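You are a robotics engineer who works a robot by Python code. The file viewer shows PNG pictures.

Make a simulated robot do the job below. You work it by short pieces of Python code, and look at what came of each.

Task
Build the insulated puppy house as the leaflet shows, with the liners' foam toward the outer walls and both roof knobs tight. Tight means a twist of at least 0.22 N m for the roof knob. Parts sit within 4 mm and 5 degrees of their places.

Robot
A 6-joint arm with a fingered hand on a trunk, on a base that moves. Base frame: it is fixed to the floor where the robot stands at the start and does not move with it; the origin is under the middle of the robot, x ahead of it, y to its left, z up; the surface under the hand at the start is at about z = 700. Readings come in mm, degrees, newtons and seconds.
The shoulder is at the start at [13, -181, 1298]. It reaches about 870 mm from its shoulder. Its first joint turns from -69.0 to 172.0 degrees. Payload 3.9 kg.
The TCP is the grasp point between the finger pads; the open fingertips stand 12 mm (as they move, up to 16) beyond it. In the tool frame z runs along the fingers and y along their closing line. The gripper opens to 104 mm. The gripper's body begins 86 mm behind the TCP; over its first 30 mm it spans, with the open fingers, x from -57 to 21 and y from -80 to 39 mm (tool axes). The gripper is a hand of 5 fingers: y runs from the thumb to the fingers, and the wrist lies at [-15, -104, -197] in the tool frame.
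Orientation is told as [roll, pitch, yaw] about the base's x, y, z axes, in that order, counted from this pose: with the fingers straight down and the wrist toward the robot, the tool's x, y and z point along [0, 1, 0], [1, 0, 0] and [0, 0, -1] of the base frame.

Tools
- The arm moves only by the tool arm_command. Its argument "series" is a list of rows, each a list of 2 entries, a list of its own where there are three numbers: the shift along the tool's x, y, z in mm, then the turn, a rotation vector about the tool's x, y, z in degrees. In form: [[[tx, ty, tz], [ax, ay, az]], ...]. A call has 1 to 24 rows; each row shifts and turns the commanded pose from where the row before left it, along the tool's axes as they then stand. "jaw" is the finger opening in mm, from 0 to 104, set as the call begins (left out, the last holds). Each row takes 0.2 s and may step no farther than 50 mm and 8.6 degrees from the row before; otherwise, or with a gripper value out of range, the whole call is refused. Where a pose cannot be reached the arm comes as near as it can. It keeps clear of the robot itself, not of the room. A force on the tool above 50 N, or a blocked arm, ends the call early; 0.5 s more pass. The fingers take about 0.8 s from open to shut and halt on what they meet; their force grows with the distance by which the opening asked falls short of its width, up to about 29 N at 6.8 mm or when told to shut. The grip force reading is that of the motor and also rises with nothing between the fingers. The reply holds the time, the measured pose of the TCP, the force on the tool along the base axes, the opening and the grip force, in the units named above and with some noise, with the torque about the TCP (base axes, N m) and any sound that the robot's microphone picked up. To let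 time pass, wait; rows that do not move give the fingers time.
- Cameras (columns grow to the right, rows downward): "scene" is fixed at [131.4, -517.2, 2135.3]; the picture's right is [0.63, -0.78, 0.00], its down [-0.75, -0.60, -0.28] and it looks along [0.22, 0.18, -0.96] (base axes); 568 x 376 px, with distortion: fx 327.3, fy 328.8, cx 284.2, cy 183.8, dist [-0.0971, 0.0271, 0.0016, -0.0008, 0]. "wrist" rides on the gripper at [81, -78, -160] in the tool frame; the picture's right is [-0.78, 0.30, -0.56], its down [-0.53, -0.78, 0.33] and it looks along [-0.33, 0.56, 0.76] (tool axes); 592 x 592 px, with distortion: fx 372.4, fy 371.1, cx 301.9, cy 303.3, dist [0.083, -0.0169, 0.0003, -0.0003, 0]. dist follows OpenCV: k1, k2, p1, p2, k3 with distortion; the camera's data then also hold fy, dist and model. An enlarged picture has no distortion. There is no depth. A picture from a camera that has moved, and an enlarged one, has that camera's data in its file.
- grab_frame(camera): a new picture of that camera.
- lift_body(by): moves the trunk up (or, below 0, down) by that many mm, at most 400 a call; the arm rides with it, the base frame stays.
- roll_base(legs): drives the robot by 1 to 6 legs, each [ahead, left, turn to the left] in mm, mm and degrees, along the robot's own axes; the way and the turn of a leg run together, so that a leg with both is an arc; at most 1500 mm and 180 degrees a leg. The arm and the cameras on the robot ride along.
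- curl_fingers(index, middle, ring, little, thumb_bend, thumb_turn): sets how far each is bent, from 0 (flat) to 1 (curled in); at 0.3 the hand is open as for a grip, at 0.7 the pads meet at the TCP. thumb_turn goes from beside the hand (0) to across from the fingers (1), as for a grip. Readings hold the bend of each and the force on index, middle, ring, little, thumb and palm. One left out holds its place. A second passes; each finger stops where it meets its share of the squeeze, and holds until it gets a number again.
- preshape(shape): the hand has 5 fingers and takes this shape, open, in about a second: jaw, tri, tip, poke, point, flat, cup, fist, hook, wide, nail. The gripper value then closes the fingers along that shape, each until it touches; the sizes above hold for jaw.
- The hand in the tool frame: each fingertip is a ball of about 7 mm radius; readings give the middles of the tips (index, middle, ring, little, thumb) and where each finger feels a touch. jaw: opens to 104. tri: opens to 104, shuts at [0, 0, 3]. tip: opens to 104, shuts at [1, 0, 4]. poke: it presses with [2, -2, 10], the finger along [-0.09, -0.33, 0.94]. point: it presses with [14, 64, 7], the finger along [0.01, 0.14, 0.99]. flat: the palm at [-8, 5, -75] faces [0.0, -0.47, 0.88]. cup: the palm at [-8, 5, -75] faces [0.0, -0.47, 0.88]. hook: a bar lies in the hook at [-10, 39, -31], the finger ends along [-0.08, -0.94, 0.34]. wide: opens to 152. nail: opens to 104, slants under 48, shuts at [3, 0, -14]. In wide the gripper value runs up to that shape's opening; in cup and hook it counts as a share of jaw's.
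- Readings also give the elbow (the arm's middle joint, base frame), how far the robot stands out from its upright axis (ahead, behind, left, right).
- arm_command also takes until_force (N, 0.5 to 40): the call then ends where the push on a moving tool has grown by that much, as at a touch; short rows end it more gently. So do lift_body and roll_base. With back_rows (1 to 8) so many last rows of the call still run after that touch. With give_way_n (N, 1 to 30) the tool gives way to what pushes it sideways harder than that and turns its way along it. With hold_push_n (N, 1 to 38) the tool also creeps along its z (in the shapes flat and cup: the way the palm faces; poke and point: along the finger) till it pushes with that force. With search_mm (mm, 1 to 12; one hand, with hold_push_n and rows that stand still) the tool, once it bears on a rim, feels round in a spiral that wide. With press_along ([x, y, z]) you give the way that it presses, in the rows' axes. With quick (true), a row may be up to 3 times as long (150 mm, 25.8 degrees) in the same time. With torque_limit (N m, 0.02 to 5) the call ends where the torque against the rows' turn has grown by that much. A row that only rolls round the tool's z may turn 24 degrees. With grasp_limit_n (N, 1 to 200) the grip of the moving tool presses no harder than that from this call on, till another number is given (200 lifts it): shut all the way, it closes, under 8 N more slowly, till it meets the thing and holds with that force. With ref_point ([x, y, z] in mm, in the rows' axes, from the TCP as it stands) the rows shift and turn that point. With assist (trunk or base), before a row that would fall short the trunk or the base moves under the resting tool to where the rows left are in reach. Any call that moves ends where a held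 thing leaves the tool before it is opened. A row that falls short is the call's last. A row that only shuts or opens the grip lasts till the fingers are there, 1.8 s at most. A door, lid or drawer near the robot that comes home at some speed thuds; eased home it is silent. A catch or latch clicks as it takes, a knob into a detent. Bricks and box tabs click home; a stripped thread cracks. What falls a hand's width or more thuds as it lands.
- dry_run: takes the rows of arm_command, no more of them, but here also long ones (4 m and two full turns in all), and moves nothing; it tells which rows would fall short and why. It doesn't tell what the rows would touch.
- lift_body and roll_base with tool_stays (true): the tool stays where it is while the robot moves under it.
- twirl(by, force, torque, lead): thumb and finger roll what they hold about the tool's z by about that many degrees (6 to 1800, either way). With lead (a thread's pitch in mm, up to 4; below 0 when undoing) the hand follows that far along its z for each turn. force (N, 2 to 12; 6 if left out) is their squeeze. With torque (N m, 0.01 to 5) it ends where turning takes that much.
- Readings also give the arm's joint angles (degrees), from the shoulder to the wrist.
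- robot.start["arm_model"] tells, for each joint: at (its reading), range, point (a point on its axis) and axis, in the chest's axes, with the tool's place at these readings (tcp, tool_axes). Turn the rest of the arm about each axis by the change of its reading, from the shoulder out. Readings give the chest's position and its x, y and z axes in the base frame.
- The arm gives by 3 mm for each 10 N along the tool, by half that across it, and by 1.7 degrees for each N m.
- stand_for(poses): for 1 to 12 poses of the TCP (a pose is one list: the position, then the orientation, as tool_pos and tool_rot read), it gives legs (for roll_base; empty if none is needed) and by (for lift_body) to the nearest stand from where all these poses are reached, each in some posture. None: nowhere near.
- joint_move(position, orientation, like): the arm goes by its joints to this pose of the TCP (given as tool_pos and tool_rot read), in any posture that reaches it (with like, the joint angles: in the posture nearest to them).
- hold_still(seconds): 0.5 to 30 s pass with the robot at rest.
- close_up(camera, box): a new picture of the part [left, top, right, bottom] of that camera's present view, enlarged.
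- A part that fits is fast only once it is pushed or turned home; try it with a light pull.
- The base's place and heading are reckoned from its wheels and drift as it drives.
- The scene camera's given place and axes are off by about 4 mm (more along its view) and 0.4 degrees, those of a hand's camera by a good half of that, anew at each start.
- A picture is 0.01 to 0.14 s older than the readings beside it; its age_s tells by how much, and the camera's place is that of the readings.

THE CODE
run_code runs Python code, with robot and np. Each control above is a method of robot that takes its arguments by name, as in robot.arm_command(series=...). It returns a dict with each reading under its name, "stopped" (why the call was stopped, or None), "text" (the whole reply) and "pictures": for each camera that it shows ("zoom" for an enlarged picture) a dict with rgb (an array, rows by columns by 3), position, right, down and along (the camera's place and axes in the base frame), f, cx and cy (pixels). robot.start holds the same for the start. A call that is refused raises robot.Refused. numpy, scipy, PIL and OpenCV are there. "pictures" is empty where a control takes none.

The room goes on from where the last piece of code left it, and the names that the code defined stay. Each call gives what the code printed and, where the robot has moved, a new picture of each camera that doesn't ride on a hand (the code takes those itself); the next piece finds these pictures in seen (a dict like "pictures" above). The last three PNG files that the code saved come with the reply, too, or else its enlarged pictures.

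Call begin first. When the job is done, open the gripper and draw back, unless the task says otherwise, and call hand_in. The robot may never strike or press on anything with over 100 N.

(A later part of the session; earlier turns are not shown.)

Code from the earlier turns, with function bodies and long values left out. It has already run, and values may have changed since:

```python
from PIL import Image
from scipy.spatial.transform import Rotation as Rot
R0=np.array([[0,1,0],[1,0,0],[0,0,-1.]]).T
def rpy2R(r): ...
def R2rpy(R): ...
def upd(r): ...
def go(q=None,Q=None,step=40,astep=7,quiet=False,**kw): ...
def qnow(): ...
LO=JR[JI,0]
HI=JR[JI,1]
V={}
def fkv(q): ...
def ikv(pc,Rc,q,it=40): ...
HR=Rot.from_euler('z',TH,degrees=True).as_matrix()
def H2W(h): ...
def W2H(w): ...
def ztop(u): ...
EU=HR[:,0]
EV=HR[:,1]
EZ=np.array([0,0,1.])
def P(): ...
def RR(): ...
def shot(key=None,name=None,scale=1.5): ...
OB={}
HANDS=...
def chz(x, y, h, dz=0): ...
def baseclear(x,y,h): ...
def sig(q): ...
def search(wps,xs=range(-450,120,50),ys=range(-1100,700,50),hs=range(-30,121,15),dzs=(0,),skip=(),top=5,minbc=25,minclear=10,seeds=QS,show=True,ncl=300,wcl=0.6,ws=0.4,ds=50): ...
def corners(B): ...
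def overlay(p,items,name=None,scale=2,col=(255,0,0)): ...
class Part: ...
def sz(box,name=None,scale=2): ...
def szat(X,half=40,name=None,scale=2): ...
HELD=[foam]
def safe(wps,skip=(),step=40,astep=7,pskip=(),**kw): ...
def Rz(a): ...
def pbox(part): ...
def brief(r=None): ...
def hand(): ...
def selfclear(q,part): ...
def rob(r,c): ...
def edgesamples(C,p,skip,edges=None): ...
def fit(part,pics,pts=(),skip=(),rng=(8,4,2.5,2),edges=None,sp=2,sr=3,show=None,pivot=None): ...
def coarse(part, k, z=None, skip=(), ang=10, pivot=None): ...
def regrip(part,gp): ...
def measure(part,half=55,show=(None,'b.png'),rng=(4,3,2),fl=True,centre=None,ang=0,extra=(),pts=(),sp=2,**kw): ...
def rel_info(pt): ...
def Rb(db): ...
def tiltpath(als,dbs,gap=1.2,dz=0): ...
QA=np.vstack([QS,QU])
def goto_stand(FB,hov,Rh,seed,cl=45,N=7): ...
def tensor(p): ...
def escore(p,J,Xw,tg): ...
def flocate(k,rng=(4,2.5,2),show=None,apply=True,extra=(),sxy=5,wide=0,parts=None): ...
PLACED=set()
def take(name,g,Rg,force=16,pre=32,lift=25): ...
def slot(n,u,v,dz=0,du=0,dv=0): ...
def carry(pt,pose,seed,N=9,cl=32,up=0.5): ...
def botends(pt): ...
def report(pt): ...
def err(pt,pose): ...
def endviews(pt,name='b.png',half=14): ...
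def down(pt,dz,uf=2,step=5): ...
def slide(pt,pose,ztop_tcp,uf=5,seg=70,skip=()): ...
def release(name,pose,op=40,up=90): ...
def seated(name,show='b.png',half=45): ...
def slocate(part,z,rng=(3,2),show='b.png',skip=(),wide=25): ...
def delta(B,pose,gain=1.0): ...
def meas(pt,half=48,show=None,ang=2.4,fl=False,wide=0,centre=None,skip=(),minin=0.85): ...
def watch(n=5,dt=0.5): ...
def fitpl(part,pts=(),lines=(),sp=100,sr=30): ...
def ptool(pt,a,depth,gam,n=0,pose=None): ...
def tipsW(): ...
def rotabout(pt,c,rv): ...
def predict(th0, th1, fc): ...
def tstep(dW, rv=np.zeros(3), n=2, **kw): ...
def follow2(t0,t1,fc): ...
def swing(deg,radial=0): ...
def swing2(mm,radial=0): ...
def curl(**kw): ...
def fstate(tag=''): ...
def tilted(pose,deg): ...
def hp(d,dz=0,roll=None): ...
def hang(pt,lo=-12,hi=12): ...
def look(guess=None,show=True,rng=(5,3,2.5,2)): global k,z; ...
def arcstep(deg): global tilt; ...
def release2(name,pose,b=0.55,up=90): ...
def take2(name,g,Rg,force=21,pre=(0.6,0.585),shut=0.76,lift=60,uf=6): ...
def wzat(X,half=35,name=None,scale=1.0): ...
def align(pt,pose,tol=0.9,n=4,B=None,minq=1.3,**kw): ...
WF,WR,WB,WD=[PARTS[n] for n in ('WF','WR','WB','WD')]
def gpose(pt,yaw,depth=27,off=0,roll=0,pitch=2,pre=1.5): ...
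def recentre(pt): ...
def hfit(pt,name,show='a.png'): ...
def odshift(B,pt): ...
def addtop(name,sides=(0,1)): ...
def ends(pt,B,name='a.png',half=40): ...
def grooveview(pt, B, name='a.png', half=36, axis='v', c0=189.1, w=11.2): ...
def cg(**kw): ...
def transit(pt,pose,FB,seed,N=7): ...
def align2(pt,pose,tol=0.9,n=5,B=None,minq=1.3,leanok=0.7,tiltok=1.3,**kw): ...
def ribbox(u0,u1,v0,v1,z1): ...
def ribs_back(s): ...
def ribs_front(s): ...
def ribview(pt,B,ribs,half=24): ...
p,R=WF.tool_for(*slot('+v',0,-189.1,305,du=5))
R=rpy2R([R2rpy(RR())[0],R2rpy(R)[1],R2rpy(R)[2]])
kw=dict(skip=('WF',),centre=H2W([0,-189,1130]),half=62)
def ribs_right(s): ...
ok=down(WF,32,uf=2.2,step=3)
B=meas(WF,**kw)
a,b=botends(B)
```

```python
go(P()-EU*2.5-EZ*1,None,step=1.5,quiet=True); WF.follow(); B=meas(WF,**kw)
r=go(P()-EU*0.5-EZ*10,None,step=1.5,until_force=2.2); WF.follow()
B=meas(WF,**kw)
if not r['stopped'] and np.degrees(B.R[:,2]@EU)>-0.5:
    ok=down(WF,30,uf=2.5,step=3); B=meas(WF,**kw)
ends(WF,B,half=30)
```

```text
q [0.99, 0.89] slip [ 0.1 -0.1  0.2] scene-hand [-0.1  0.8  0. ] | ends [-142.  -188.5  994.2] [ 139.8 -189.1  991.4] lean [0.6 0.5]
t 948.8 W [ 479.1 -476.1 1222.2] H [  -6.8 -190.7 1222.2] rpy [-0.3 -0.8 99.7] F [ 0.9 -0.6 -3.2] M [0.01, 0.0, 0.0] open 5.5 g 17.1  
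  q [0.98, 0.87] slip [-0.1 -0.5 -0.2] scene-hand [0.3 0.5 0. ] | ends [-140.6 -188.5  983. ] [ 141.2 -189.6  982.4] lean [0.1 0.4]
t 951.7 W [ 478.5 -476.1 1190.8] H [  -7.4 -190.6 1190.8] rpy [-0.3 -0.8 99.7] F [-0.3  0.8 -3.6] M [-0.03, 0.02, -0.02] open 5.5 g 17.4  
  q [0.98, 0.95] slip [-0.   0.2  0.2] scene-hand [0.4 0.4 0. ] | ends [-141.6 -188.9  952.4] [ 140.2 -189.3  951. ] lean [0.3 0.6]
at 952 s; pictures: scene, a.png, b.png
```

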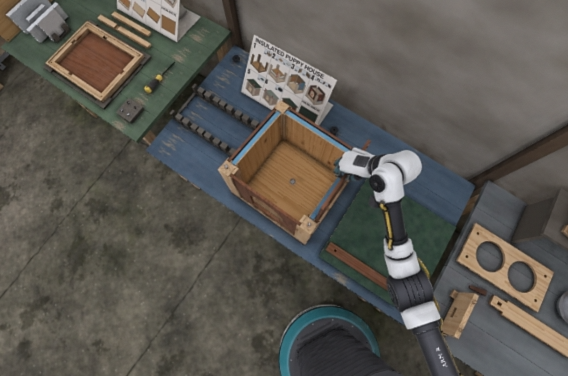

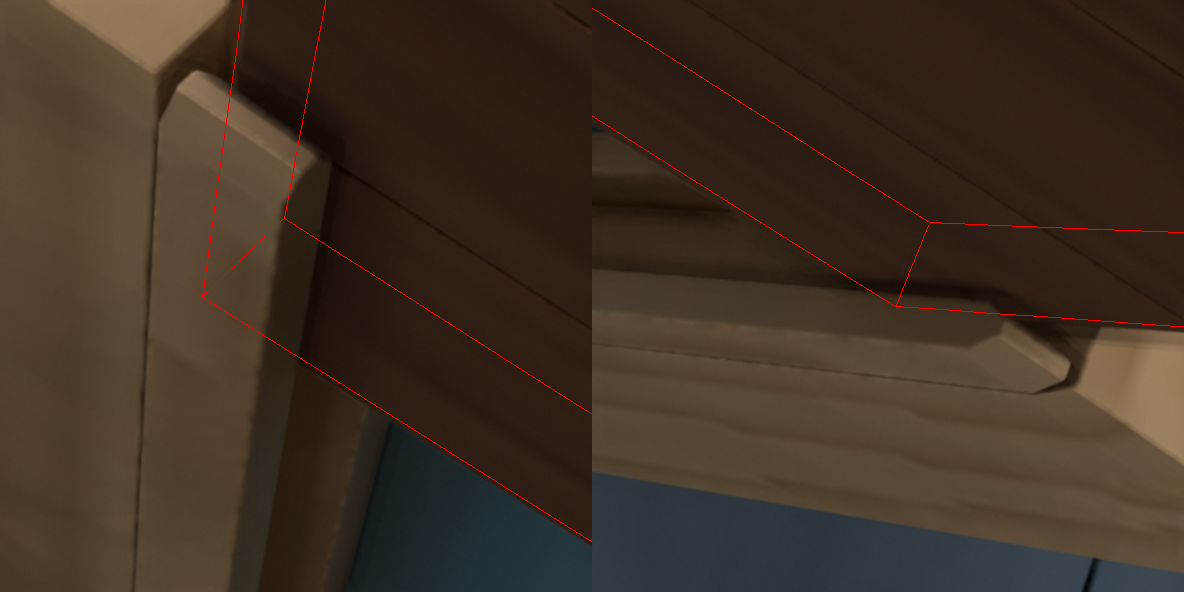

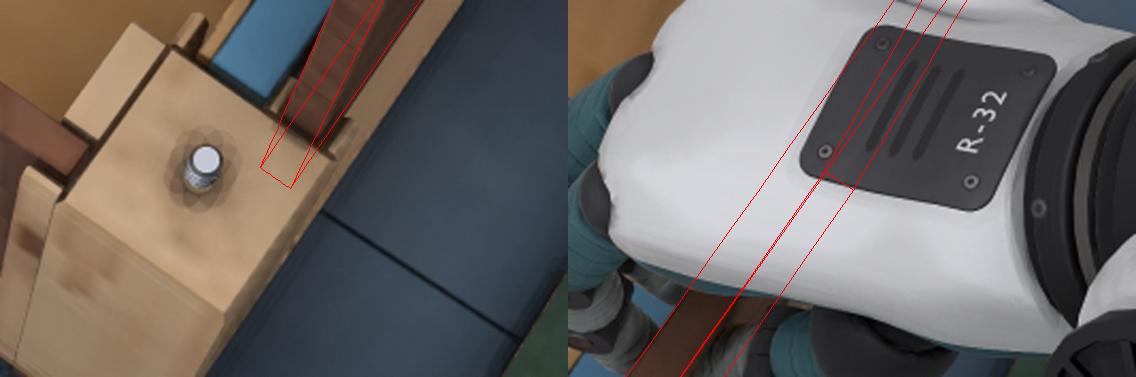

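```python
odshift(B,WF); SL=slot('+v',0,-189.1); r=slide(WF,SL,1020,uf=4); hand(); print(W2H(WF.c())[[0,4]])
HELD.clear()
r=upd(robot.arm_command(series=[[[0,0,0],[0,0,0]]]*4,grasp_limit_n=4)); hand()
cg(index=0.64,middle=0.64,thumb_bend=0.62); cg(index=0.53,middle=0.53,thumb_bend=0.52)
WF.R,WF.t=SL; WF.rel=None; safe([(P()+EZ*100,None)],step=20); OB['WF']=pbox(WF); PLACED.add('WF')
k,z=seated('WF',half=55); overlay(k,[WF.c()],'a.png',1.25); addtop('WF')
```

```text
check: margin 21 err 0 sig 83 dq 3 arm 129 LF 32  q [ 62.  12.  57.  30. -88. -36.]
t 955.6 W [ 478.5 -477.4 1121.3] H [  -7.5 -192.  1121.3] rpy [-0.3 -0.9 99.7] F [-0.  -0.4 -3.5] M [-0.03, -0.01, 0.02] open 5.5 g 17.8  
  check: margin 27 err 0 sig 79 dq 3 arm 60 LF 32  q [ 57.  11.  53.  31. -80. -39.]
t 959.0 W [ 478.2 -479.8 1051. ] H [  -7.9 -194.3 1051. ] rpy [-0.5 -0.9 99.5] F [ 3.2  1.2 -2.7] M [-0.01, -0.01, -0.02] open 5.8 g 18.6  
  check: margin 34 err 0 sig 72 dq 3 arm 28 LF 32  q [ 56.  11.  49.  31. -76. -42.]
t 961.0 W [ 478.2 -477.1 1019. ] H [  -7.8 -191.6 1019. ] rpy [  0.2  -0.9 100. ] F [ 3.9 -0.3 -3.2] M [-0.01, -0.03, -0.04] open 5.6 g 18.3  
  open 5.6 g 18.3 ff [9.5, 8.4, 0.1, 0.0, 18.2, 0.0] touch [[7.8, 9.5, 1.6], [-9.8, 7.0, 1.0], None, None, [0.7, -1.7, 1.9]]
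[[-144.2 -195.8  781.7]
 [ 137.6 -194.5  777.8]]
  open 6.9 g 10.6 ff [5.3, 5.2, 0.0, 0.0, 11.1, 0.0] touch [[7.9, 8.2, 2.7], [-9.7, 6.0, 1.1], None, None, [0.3, -3.1, 3.0]]
  curl [0.67, 0.66, 0.97, 0.96, 0.62, 1.0] ff [0.0, 0.0, 0.0, 0.0, 0.0, 0.0] open 16.8 F [-0.7 -0.  -0.3]  []
  curl [0.59, 0.6, 0.97, 0.96, 0.52, 1.0] ff [0.1, 0.0, 0.0, 0.0, 0.0, 0.1] open 39.3 F [-0.4 -1.1  0.2]  []
  check: margin 27 err 0 sig 65 dq 3 arm 29 LF 33  q [ 63.  12.  54.  31. -88. -37.]
t 966.2 W [ 476.9 -477.1 1119.3] H [  -9.1 -191.6 1119.3] rpy [  0.4  -0.9 100. ] F [-0.7 -0.6 -0.5] M [-0.01, 0.0, 0.0] open 45.4 g 0.1  
  flocate: shift [-0.2  0.6] yaw -0.03 dz 0.3 n 222 / 223 res 0.23
  fit: d [0.7 0.4 1.1] rot [0.01, -0.19, -0.06] n ['39/39', '43/43'] res 0.40 inl 1.00
  top corners [[-140.7, -193.1, 1025.1], [-140.7, -184.0, 1025.1], [141.3, -193.4, 985.8], [141.3, -184.3, 985.8]]
at 967 s; pictures: scene, b.png, a.png
```

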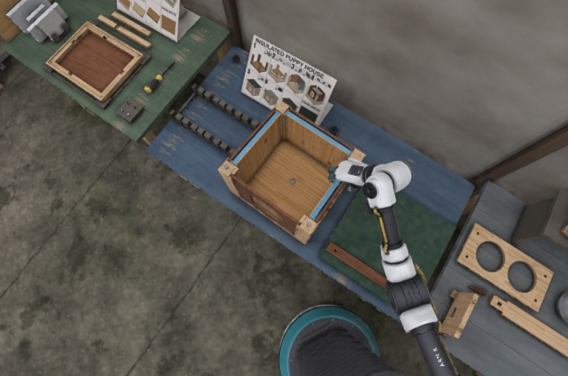

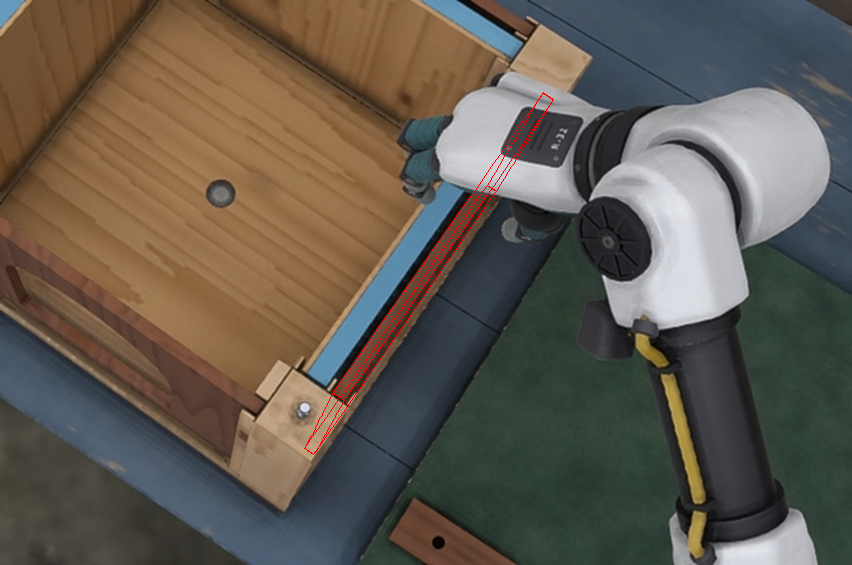

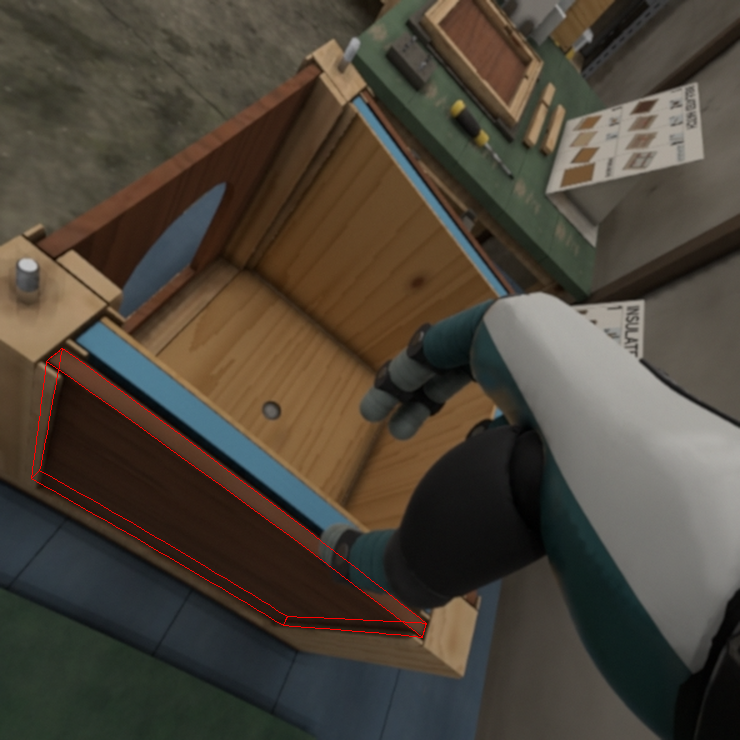

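```python
print(corners(OB['roof']).round().tolist()); print(R2rpy(rpy2R([0,-45,5])),rpy2R([0,-45,5]).T.round(2))
E0=np.array([313,-795,720.])
for pit in (-45,):
    Rp=rpy2R([0,pit,5]); wps=[(np.array([400,-790,760.]),rpy2R([0,-10,5])),(np.array([300,-780,735.]),rpy2R([0,-10,5])),(np.array([200,-775,760.]),Rp),(np.array([260,-770,718.]),Rp),(np.array([280,-770,900.]),Rp)]
    res=search(wps,xs=range(-700,-100,50),ys=range(-1300,-100,60),hs=range(-45,76,15),dzs=(202,302,402),seeds=QA,minbc=40,top=10,skip=('roof','table'))
```

```text
[[335.0, -1020.0, 700.0], [335.0, -1020.0, 728.0], [293.0, -572.0, 700.0], [293.0, -572.0, 728.0], [777.0, -978.0, 700.0], [777.0, -978.0, 728.0], [735.0, -530.0, 700.0], [735.0, -530.0, 728.0]]
[  0. -45.   5.] [[-0.1  1.   0. ]
 [ 0.7  0.1  0.7]
 [ 0.7  0.1 -0.7]]
36.6 (-400, -940, 60, 202) m36 s105 cl162 grey [ 25.  37.  70.   0. -60.  52.] [  4.  31. 107. -44. -67.  72.]
34.4 (-350, -1060, 75, 202) m34 s100 cl105 grey [ 14.  45.  77.   1. -68.  70.] [  5.  31. 106. -48. -81.  76.]
34.3 (-400, -1060, 75, 202) m37 s85 cl142 grey [ 24.  45.  62.   2. -60.  63.] [  6.  38. 100. -41. -77.  81.]
33.2 (-450, -760, 45, 202) m38 s82 cl190 grey [ 36.  36.  56.  10. -48.  29.] [ -4.  47. 106. -33. -52.  83.]
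32.7 (-400, -820, 45, 202) m32 s94 cl190 grey [ 30.  30.  70.   1. -57.  37.] [  3.  26. 111. -40. -55.  64.]
32.5 (-500, -880, 45, 302) m36 s81 cl190 grey [ 65.  29.  52.   0. -61.  25.] [ 37.  27. 106. -25. -63.  44.]
32.3 (-450, -1060, 60, 302) m32 s90 cl166 grey [ 61.  31.  57.  -7. -68.  40.] [ 42.  21.  99. -42. -70.  48.]
32.2 (-450, -1000, 60, 302) m32 s99 cl153 grey [ 50.  39.  69.   3. -72.  42.] [ 31.  33. 110. -32. -76.  54.]
31.7 (-450, -820, 45, 202) m41 s79 cl190 grey [ 43.  29.  50.   1. -48.  30.] [  9.  30. 102. -37. -51.  65.]
31.7 (-500, -820, 45, 302) m32 s79 cl190 grey [ 58.  36.  59.   9. -63.  23.] [ 24.  46. 111. -17. -64.  59.]
at 967 s; pictures: none, as the robot has not moved
```

```python
import inspect,time
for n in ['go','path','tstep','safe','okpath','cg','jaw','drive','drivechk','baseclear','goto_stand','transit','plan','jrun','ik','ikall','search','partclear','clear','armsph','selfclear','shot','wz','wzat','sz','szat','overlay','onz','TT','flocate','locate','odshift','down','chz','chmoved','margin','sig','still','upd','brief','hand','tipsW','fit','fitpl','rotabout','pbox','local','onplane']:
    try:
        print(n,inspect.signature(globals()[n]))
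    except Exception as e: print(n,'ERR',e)
print(list(OB.keys()) if isinstance(OB,dict) else OB)
brief()
```

```text
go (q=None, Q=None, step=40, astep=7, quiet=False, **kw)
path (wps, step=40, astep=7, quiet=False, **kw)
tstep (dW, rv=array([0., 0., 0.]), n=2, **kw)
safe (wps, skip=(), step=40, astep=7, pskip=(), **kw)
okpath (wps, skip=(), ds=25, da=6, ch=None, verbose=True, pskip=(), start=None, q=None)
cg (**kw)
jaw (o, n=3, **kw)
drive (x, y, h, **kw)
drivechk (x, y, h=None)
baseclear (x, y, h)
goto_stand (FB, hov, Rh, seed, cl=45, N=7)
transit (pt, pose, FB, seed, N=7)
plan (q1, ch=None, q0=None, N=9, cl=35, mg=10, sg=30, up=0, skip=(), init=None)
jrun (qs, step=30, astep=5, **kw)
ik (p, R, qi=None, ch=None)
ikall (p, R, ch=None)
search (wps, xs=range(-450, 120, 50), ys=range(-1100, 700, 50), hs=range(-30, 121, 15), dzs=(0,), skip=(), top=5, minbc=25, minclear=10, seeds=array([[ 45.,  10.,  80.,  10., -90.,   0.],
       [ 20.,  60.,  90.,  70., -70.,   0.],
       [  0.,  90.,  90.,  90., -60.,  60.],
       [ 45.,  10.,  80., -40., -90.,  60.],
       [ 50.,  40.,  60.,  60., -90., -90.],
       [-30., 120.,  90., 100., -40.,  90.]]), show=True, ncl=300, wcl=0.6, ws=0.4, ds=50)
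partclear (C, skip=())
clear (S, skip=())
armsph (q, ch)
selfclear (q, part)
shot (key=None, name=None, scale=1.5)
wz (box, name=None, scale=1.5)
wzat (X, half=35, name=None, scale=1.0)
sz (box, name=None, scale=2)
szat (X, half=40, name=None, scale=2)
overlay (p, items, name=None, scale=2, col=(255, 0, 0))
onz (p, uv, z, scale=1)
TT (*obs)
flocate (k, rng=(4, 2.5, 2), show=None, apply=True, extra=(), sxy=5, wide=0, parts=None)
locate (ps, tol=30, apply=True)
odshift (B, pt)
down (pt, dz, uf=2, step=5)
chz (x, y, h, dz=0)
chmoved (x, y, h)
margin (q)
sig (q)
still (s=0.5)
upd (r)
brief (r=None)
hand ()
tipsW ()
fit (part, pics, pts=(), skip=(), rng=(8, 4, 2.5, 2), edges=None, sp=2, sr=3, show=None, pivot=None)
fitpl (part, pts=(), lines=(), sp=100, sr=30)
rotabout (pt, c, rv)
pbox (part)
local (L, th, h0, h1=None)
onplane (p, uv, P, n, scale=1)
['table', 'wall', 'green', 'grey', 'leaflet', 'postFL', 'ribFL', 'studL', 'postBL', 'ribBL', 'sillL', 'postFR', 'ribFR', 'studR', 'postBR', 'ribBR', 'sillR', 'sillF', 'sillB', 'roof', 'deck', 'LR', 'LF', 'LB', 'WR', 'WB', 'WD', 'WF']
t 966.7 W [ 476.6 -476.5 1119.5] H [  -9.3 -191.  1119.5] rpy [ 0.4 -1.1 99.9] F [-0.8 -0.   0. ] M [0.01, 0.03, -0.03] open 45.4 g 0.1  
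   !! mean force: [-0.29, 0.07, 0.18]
at 967 s; pictures: none, as the robot has not moved
```

```python
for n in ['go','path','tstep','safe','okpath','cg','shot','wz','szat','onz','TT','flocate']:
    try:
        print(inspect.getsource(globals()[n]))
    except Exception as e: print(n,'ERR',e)
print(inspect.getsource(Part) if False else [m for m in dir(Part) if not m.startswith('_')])
print(LO,HI,qnow())
print(OB['roof'])
szat(np.array([535,-775,720]),half=70,name='roof.png',scale=2)
```

```text
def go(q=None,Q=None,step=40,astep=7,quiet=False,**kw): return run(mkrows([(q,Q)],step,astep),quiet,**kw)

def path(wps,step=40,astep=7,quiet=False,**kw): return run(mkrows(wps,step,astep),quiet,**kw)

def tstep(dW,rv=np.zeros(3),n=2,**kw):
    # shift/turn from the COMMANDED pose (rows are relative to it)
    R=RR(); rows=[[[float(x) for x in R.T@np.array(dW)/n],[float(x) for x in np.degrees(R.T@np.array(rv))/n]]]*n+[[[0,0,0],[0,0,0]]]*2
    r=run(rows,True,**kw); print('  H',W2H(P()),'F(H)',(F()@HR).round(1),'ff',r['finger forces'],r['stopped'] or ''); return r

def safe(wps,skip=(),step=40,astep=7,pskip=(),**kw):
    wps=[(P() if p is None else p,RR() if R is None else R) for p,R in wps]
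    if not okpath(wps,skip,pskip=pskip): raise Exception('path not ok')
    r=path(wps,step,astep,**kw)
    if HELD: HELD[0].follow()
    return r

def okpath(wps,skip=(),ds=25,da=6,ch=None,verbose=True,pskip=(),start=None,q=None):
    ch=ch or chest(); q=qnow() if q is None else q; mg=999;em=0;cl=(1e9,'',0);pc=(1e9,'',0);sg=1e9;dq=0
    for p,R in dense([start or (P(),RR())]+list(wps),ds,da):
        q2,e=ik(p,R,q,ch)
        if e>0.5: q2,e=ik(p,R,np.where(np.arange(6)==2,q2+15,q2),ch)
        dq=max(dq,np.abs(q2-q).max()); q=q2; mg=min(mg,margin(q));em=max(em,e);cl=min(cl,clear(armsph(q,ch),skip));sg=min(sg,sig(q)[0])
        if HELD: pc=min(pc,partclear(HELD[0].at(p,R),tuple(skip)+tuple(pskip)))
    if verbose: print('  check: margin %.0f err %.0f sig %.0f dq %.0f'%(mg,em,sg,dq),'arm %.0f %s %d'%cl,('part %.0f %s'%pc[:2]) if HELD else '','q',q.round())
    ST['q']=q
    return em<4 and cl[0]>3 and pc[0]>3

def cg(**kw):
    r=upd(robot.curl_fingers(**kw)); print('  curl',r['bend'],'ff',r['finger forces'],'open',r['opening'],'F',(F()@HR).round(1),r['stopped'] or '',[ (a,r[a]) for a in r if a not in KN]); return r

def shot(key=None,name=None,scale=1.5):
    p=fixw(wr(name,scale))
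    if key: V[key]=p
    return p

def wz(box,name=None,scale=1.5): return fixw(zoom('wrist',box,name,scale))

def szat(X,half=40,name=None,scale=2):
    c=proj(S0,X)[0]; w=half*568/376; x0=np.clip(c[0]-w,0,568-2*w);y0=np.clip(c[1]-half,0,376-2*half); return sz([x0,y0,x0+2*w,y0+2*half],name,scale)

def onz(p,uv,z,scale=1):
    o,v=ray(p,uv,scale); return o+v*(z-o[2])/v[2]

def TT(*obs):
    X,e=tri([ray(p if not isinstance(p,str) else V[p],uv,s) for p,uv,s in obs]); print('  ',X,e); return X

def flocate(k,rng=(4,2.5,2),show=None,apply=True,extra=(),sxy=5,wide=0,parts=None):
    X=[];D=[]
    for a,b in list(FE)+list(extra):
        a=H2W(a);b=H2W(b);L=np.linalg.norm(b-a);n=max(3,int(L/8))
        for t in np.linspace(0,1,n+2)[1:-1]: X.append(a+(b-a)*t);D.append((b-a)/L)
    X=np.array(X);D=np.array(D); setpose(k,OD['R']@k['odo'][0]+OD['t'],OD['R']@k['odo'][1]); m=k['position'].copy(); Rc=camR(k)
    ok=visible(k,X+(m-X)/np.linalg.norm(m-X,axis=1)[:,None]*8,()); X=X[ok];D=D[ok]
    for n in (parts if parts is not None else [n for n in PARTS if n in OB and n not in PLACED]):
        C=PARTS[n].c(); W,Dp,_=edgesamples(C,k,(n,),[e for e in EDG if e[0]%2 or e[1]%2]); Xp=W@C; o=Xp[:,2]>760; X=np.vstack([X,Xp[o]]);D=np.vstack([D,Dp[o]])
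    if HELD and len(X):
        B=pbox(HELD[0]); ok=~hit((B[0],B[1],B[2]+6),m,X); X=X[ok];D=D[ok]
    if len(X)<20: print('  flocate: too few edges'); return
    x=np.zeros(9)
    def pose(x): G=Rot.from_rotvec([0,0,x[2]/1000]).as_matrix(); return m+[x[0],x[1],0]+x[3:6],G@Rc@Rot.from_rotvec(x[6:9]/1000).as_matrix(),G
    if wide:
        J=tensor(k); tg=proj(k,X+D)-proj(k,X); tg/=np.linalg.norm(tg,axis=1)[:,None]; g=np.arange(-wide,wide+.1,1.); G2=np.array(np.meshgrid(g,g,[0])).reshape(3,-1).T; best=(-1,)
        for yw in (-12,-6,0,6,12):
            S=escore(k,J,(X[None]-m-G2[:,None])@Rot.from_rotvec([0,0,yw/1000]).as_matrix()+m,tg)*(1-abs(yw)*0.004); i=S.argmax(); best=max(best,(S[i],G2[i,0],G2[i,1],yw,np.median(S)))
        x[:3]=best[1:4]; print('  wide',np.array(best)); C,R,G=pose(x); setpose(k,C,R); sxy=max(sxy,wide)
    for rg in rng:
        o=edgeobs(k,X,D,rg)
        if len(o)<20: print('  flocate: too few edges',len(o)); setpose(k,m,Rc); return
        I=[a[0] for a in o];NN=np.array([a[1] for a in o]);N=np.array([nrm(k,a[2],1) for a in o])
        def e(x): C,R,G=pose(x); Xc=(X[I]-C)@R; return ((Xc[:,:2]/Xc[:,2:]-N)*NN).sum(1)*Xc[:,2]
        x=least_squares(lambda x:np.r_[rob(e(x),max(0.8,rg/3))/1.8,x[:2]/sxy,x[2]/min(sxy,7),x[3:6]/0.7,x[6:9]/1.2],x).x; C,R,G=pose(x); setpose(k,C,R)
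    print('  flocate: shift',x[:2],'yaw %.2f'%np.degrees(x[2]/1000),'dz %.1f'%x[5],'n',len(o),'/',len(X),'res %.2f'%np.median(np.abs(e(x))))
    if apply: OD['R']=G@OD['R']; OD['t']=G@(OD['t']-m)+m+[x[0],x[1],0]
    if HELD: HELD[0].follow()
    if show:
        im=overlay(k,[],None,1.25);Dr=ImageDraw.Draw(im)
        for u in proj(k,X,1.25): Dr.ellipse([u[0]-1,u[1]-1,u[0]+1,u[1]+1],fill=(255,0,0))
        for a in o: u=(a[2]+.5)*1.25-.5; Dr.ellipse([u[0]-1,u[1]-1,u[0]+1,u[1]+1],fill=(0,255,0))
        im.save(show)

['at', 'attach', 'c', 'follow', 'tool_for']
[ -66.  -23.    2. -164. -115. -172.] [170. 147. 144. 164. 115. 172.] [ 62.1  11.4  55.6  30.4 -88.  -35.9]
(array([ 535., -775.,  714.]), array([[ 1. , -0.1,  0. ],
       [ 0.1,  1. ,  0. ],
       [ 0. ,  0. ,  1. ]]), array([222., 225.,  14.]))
at 967 s; pictures: roof.png
```

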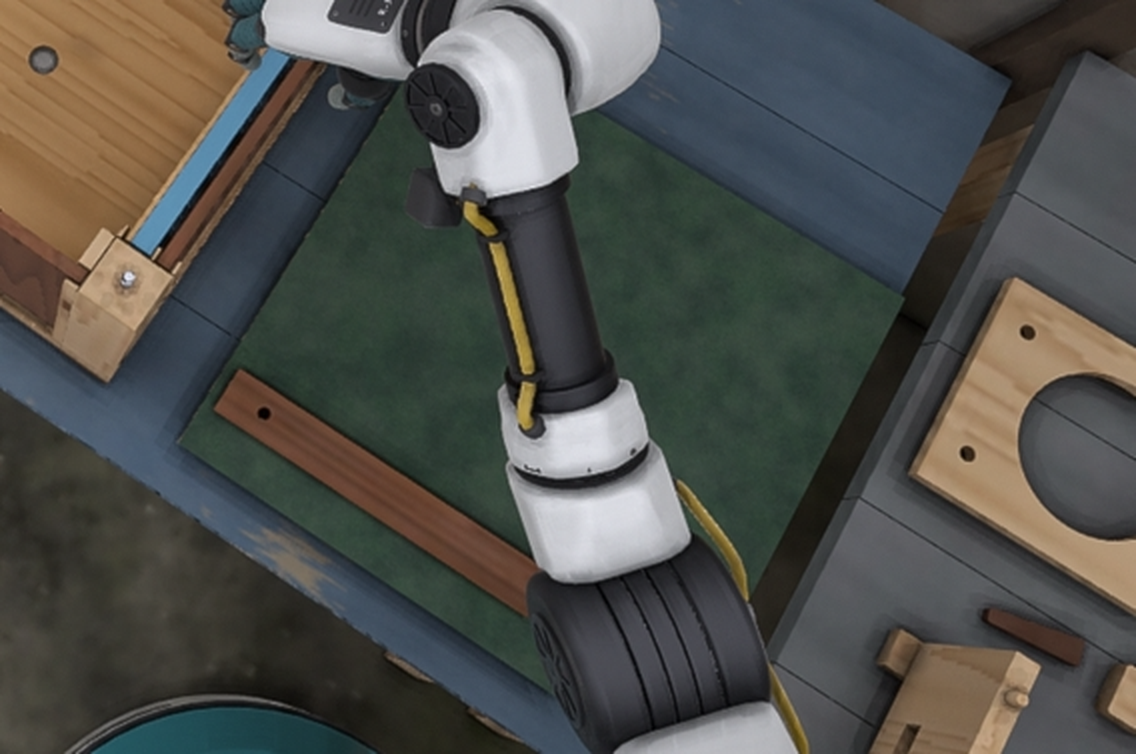

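```python
print(list(V.keys()))
import os,glob
print(os.getcwd()); print(sorted(glob.glob('*.png'),key=os.path.getmtime)[:60])
p=sz([0,0,568,376],'full.png',2)
k=shot('now','w.png',1.5)
```

```text
['f1', 'f2', 'f3', 'c0', 'c1', 'c2', 'c3', 'c4', 'c5', 'c6', 'c7', 'u0', 'u1', 'l0', 'l1', 'l2', 'l3', 'r0', 'r1', 'r2', 'r2z', 'k0', 'k1', 'k2', 'k3', 'k4', 'k5', 'k6']
/workdir/runs/start0
['c.png', 'b.png', 'a.png', 'roof.png']
at 967 s; pictures: full.png, w.png
```

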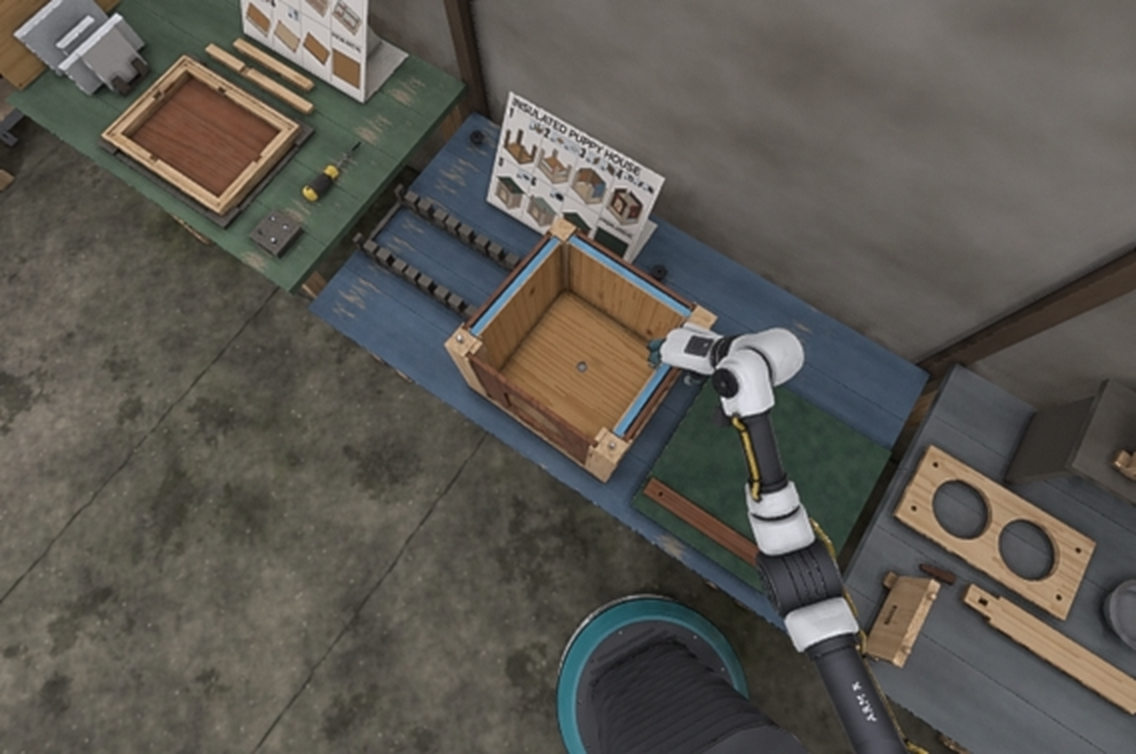

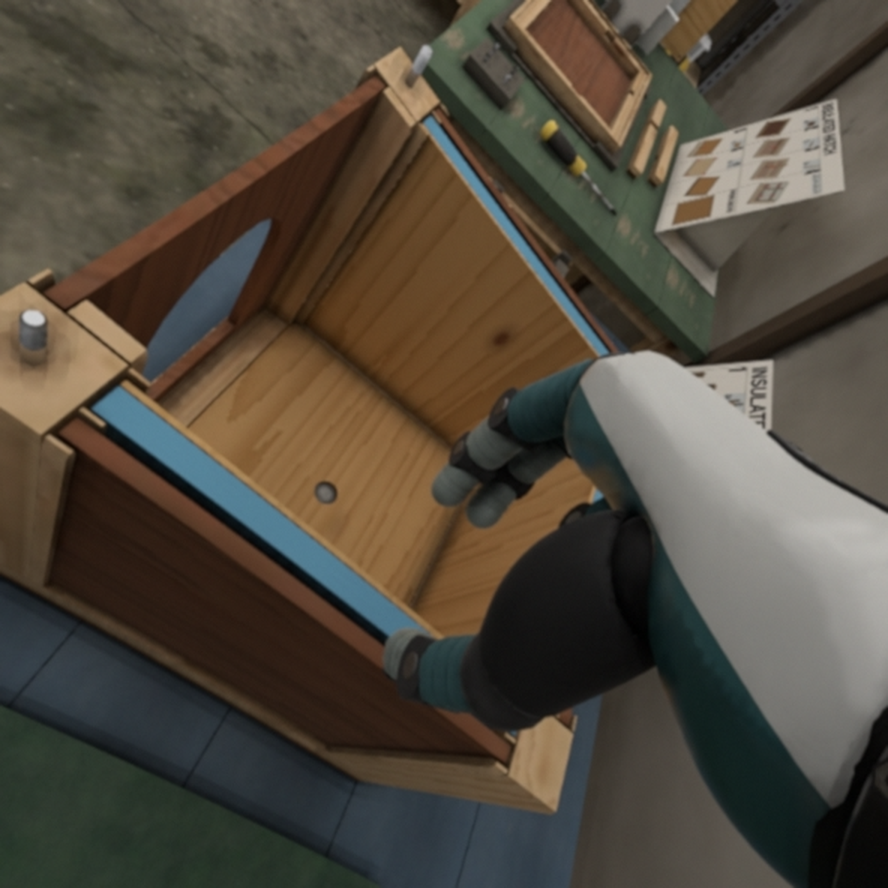

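```python
def sheet(keys,name,s=500):
    ims=[Image.fromarray(V[k]['rgb']).resize((s,int(s*V[k]['rgb'].shape[0]/V[k]['rgb'].shape[1]))) for k in keys]
    W=Image.new('RGB',(s*min(3,len(ims)),s*((len(ims)+2)//3)))
    for i,im in enumerate(ims): W.paste(im,(s*(i%3),s*(i//3)))
    W.save(name)
sheet(['l0','l1','l2','l3','u0','u1'],'a.png')
sheet(['r0','r1','r2','r2z','f1','f2'],'b.png')
szat(np.array([800,10,850]),half=45,name='c.png',scale=2)
```

```text
at 967 s; pictures: a.png, b.png, c.png
```

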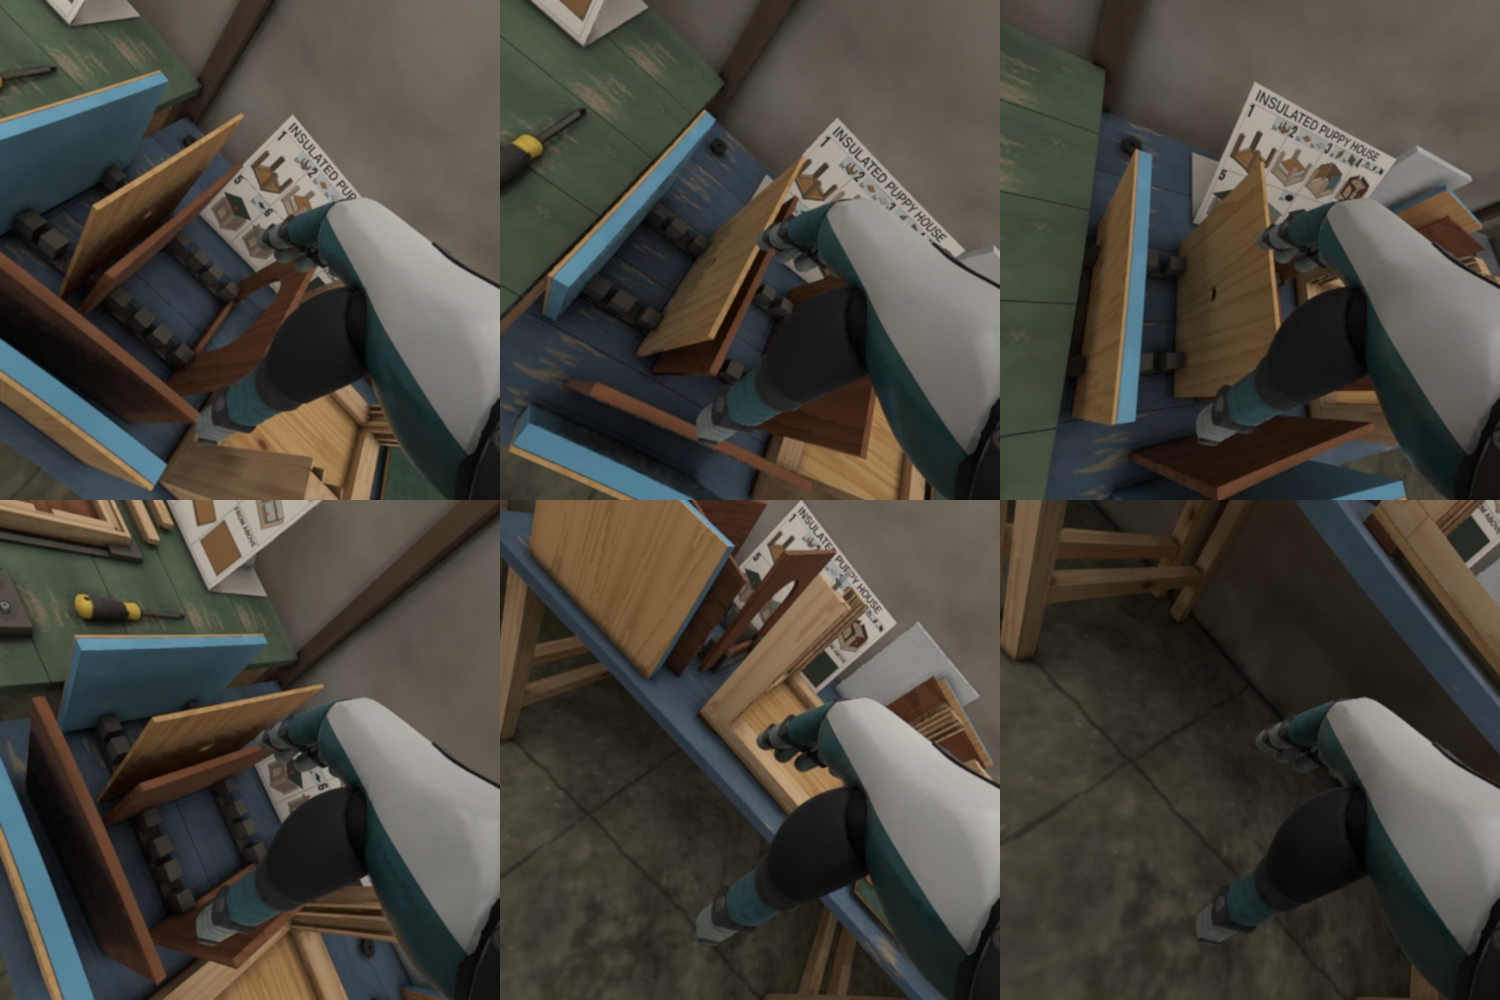

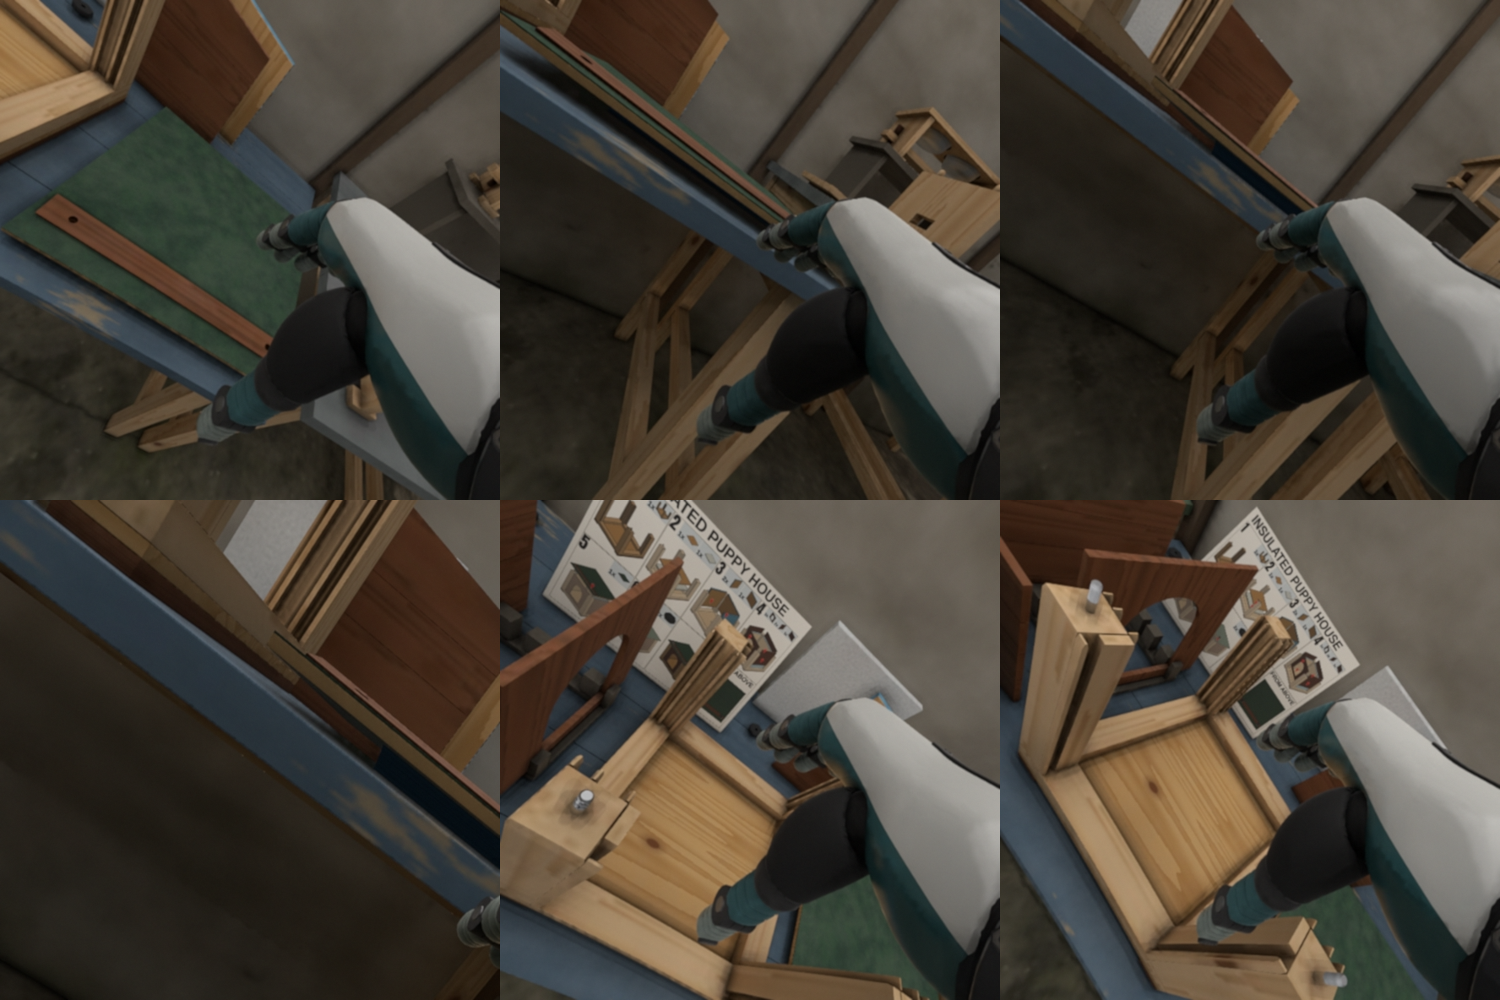

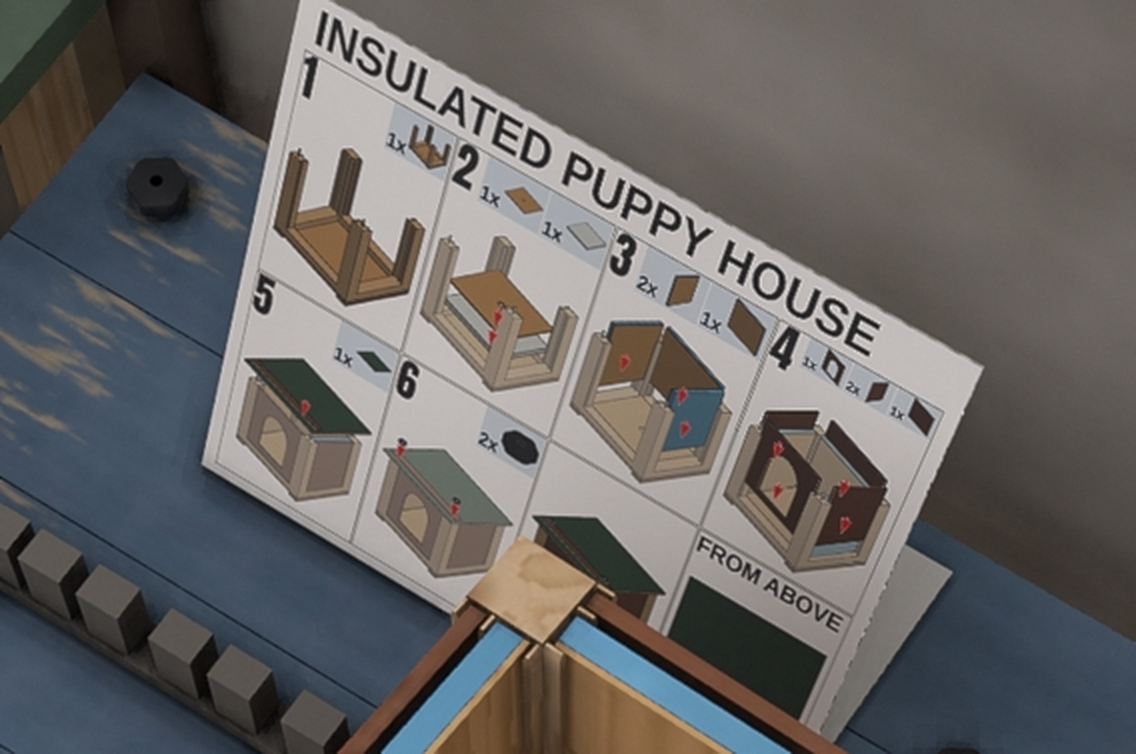

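```python
print(len(HANDS),HANDS)
print(QA)
print({n:(OB[n][0].round(),OB[n][2].round()) for n in ['table','wall','green','grey','leaflet']})
# roof-on box
th=np.radians(8)
Rr=HR@Rot.from_euler('y',8,degrees=True).as_matrix()
ROOFON=(H2W(np.array([5,0,ztop(5)+6])),Rr,np.array([223,225,8.]))
OB['roofOn']=ROOFON
roof0=OB.pop('roof')
t0=time.time()
K1=np.array([805,-275,712.]);K2=np.array([822.5,358.5,712.])
for yaw in (0,30,60,90,120):
  for pit in (0,-20):
    R=rpy2R([0,pit,yaw]); print('yaw',yaw,'pit',pit)
    search([(K1+[0,0,60],R),(K1,R)],xs=range(-200,0,25),ys=range(-1000,-200,75),hs=range(30,136,15),dzs=(0,202,402),seeds=QA,minbc=36,top=2,ncl=150)
  print(time.time()-t0)
  if time.time()-t0>100: break
OB.pop('roofOn'); OB['roof']=roof0
```

```text
13 [[ -15.  -60. -150.   48.]
 [ -15.  -85. -180.   45.]
 [ -18.  -20. -105.   42.]
 [ -18.    5.  -80.   36.]
 [ -35.    5.  -80.   30.]
 [   0.    5.  -80.   28.]
 [   0.  -55.  -85.   24.]
 [   0.  -42.  -50.   16.]
 [  84.  -82. -166.   22.]
 [  52.  -88. -172.   18.]
 [  -5.   34.  -48.   14.]
 [ -25.   34.  -48.   14.]
 [ -42.   34.  -55.   14.]]
[[ 45.  10.  80.  10. -90.   0.]
 [ 20.  60.  90.  70. -70.   0.]
 [  0.  90.  90.  90. -60.  60.]
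 [ 45.  10.  80. -40. -90.  60.]
 [ 50.  40.  60.  60. -90. -90.]
 [-30. 120.  90. 100. -40.  90.]
 [ -5.  70.  65.  70. -75. 115.]
 [-10.  90.  80. 100. -70. 130.]
 [  0.  50.  70.  60. -70. 110.]
 [ 10.  70.  60.  50. -85. 100.]]
{'table': (array([ 590., -296.,  680.]), array([696., 359.,  20.])), 'wall': (array([1085., -100., 1250.]), array([1004.,  100., 1250.])), 'green': (array([526., 804., 781.]), array([356., 398.,  21.])), 'grey': (array([  652., -1402.,   782.]), array([354., 398.,  22.])), 'leaflet': (array([808.,  12., 833.]), array([211.,  85., 133.]))}
yaw 0 pit 0
yaw 0 pit -20
8.334434747695923
yaw 30 pit 0
yaw 30 pit -20
16.243900537490845
yaw 60 pit 0
yaw 60 pit -20
23.139176607131958
yaw 90 pit 0
yaw 90 pit -20
28.934090614318848
yaw 120 pit 0
none past 0 3 [ 805. -275.  772.]
yaw 120 pit -20
none past 0 3 [ 805. -275.  772.]
35.34743094444275
at 967 s; pictures: none, as the robot has not moved
```

```python
def armsph_v(Q,c,C):
    a,B,L,Ax=fkv(Q); a=np.einsum('nij,nj->ni',C,a)+c; B=C@B; L=np.einsum('nij,nkj->nki',C,L)+c[:,None]; Ax=np.einsum('nij,nkj->nki',C,Ax)
    S=[];Rd=[]
    def seg(p,q,r,n):
        for t in np.linspace(0,1,n): S.append(p+(q-p)*t);Rd.append(r)
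    dot=lambda a,b:(a*b).sum(1)[:,None]
    e=L[:,2]; f0=L[:,3]-Ax[:,3]*dot(L[:,3]-e,Ax[:,3]); w=L[:,3]+Ax[:,3]*dot(L[:,4]-L[:,3],Ax[:,3])
    seg(L[:,1],e,50,6); seg(e-Ax[:,2]*20,e+Ax[:,2]*20,64,2); seg(f0,L[:,3],56,3); seg(L[:,3],w,42,5); seg(w,L[:,4],50,3); seg(L[:,4]-Ax[:,5]*10,L[:,5]+Ax[:,5]*20,48,3)
    S=np.stack(S,1); Hn=np.einsum('nij,kj->nki',B,HANDS[:,:3])+a[:,None]
    return np.concatenate([S,Hn],1),np.r_[Rd,HANDS[:,3]]
def clear_v(S,Rd,skip=(),extra={}):
    best=np.full(len(S),1e9); nm=np.zeros(len(S),int); D=dict(OB);D.update(extra); names=[n for n in D if n not in skip]
    for i,n in enumerate(names):
        c,R,h=D[n]; d=np.abs((S-c)@R)-h; d=np.linalg.norm(np.maximum(d,0),axis=-1)+np.minimum(d.max(-1),0)-Rd
        m=d.min(1); nm[m<best]=i; best=np.minimum(best,m)
    return best,[names[i] for i in nm]
def rsearch(p,N=20000,tilt=45,xs=(-250,0),ys=(-1150,200),hs=(-20,150),dzs=(0,402),skip=(),extra={},top=6,yaws=(-180,180),seed=0):
    g=np.random.default_rng(seed); st=np.c_[g.uniform(*xs,3000),g.uniform(*ys,3000),g.uniform(*hs,3000),g.uniform(*dzs,3000)]
    st=st[[baseclear(*s[:3])>36 for s in st]]; chs=[chz(*s) for s in st]; c=np.array([a for a,_ in chs]);C=np.array([a for _,a in chs])
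    i=g.integers(len(st),size=N); c=c[i];C=C[i];st=st[i]
    rpy=np.c_[g.uniform(-tilt,tilt,N),g.uniform(-tilt,tilt,N),g.uniform(*yaws,N)]; R=Rot.from_euler('xyz',rpy,degrees=True).as_matrix()@R0
    Ct=C.transpose(0,2,1); q,e=ikv(np.einsum('nij,nj->ni',Ct,p-c),Ct@R,QA[g.integers(len(QA),size=N)].astype(float),it=25)
    ok=e<1; q,c,C,st,rpy,R=q[ok],c[ok],C[ok],st[ok],rpy[ok],R[ok]; print('reach',ok.sum())
    if not ok.any(): return
    S,Rd=armsph_v(q,c,C); cl,nm=clear_v(S[:,:24],Rd[:24],skip,extra); mg=np.minimum(q-LO,HI-q).min(1); sg=sig(q); tl=np.degrees(np.arccos(-R[:,2,2]))
    sc=np.minimum(np.minimum(mg*2,sg),cl)
    for j in np.argsort(-sc)[:top]: print(st[j].round(),'rpy',rpy[j].round(),'tilt %.0f m%.0f s%.0f cl%.0f'%(tl[j],mg[j],sg[j],cl[j]),nm[j],q[j].round())
    return st,rpy,q,sc,tl
t0=time.time()
print('roof on'); a=rsearch(K1,N=40000,skip=('roof',),extra={'roofOn':ROOFON},yaws=(-30,130))
print('roof off'); a=rsearch(K1,N=40000,yaws=(-30,130))
print(time.time()-t0)
```

```text
roof on
reach 500
[ -38. -443.   37.  337.] rpy [ 39. -42.  36.] tilt 55 m34 s30 cl-32 WF [ 68.  33.  36. 106. -55. -60.]
[  -5. -565.   53.  336.] rpy [ 13. -40.  55.] tilt 42 m67 s75 cl-35 postBR [ 44.  44.  71.  88. -35. -38.]
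[ -17. -731.   67.  363.] rpy [-10. -27.  87.] tilt 29 m31 s24 cl-36 postBR [ 80.  43.  33.  71. -57. -68.]
[  -3. -748.   88.  311.] rpy [ 24. -20.  47.] tilt 31 m26 s10 cl-40 postBR [ 50.  65.  28.  96. -41. -31.]
[  -7. -209.   -3.  370.] rpy [-11.  -1.  59.] tilt 11 m11 s25 cl-40 WD [ 97. -12.  25.  21. -69. -56.]
[-119. -254.   45.  327.] rpy [-39.  -0.   9.] tilt 39 m11 s16 cl-40 LB [ 83.  28.  13. -37. -52.  16.]
roof off
reach 500
[  -5. -565.   53.  336.] rpy [ 42. -17.  37.] tilt 45 m0 s67 cl-28 WF [-66. 137.  56.  95.  52.  86.]
[ -38. -443.   37.  337.] rpy [ 39. -42.  36.] tilt 55 m34 s30 cl-32 WF [ 68.  33.  36. 106. -55. -60.]
[  -5. -565.   53.  336.] rpy [ 13. -40.  55.] tilt 42 m67 s75 cl-35 postBR [ 44.  44.  71.  88. -35. -38.]
[ -17. -731.   67.  363.] rpy [-10. -27.  87.] tilt 29 m31 s24 cl-36 postBR [ 80.  43.  33.  71. -57. -68.]
[ -26. -175.   56.  159.] rpy [-34.  18. 100.] tilt 38 m31 s20 cl-38 WB [  27.   54.   33.   78.  -50. -118.]
[  -4. -578.  114.  303.] rpy [-19.  12.   7.] tilt 22 m19 s5 cl-39 WD [-47.  83.  22. 120. -52.  30.]
14.713673114776611
at 967 s; pictures: none, as the robot has not moved
```

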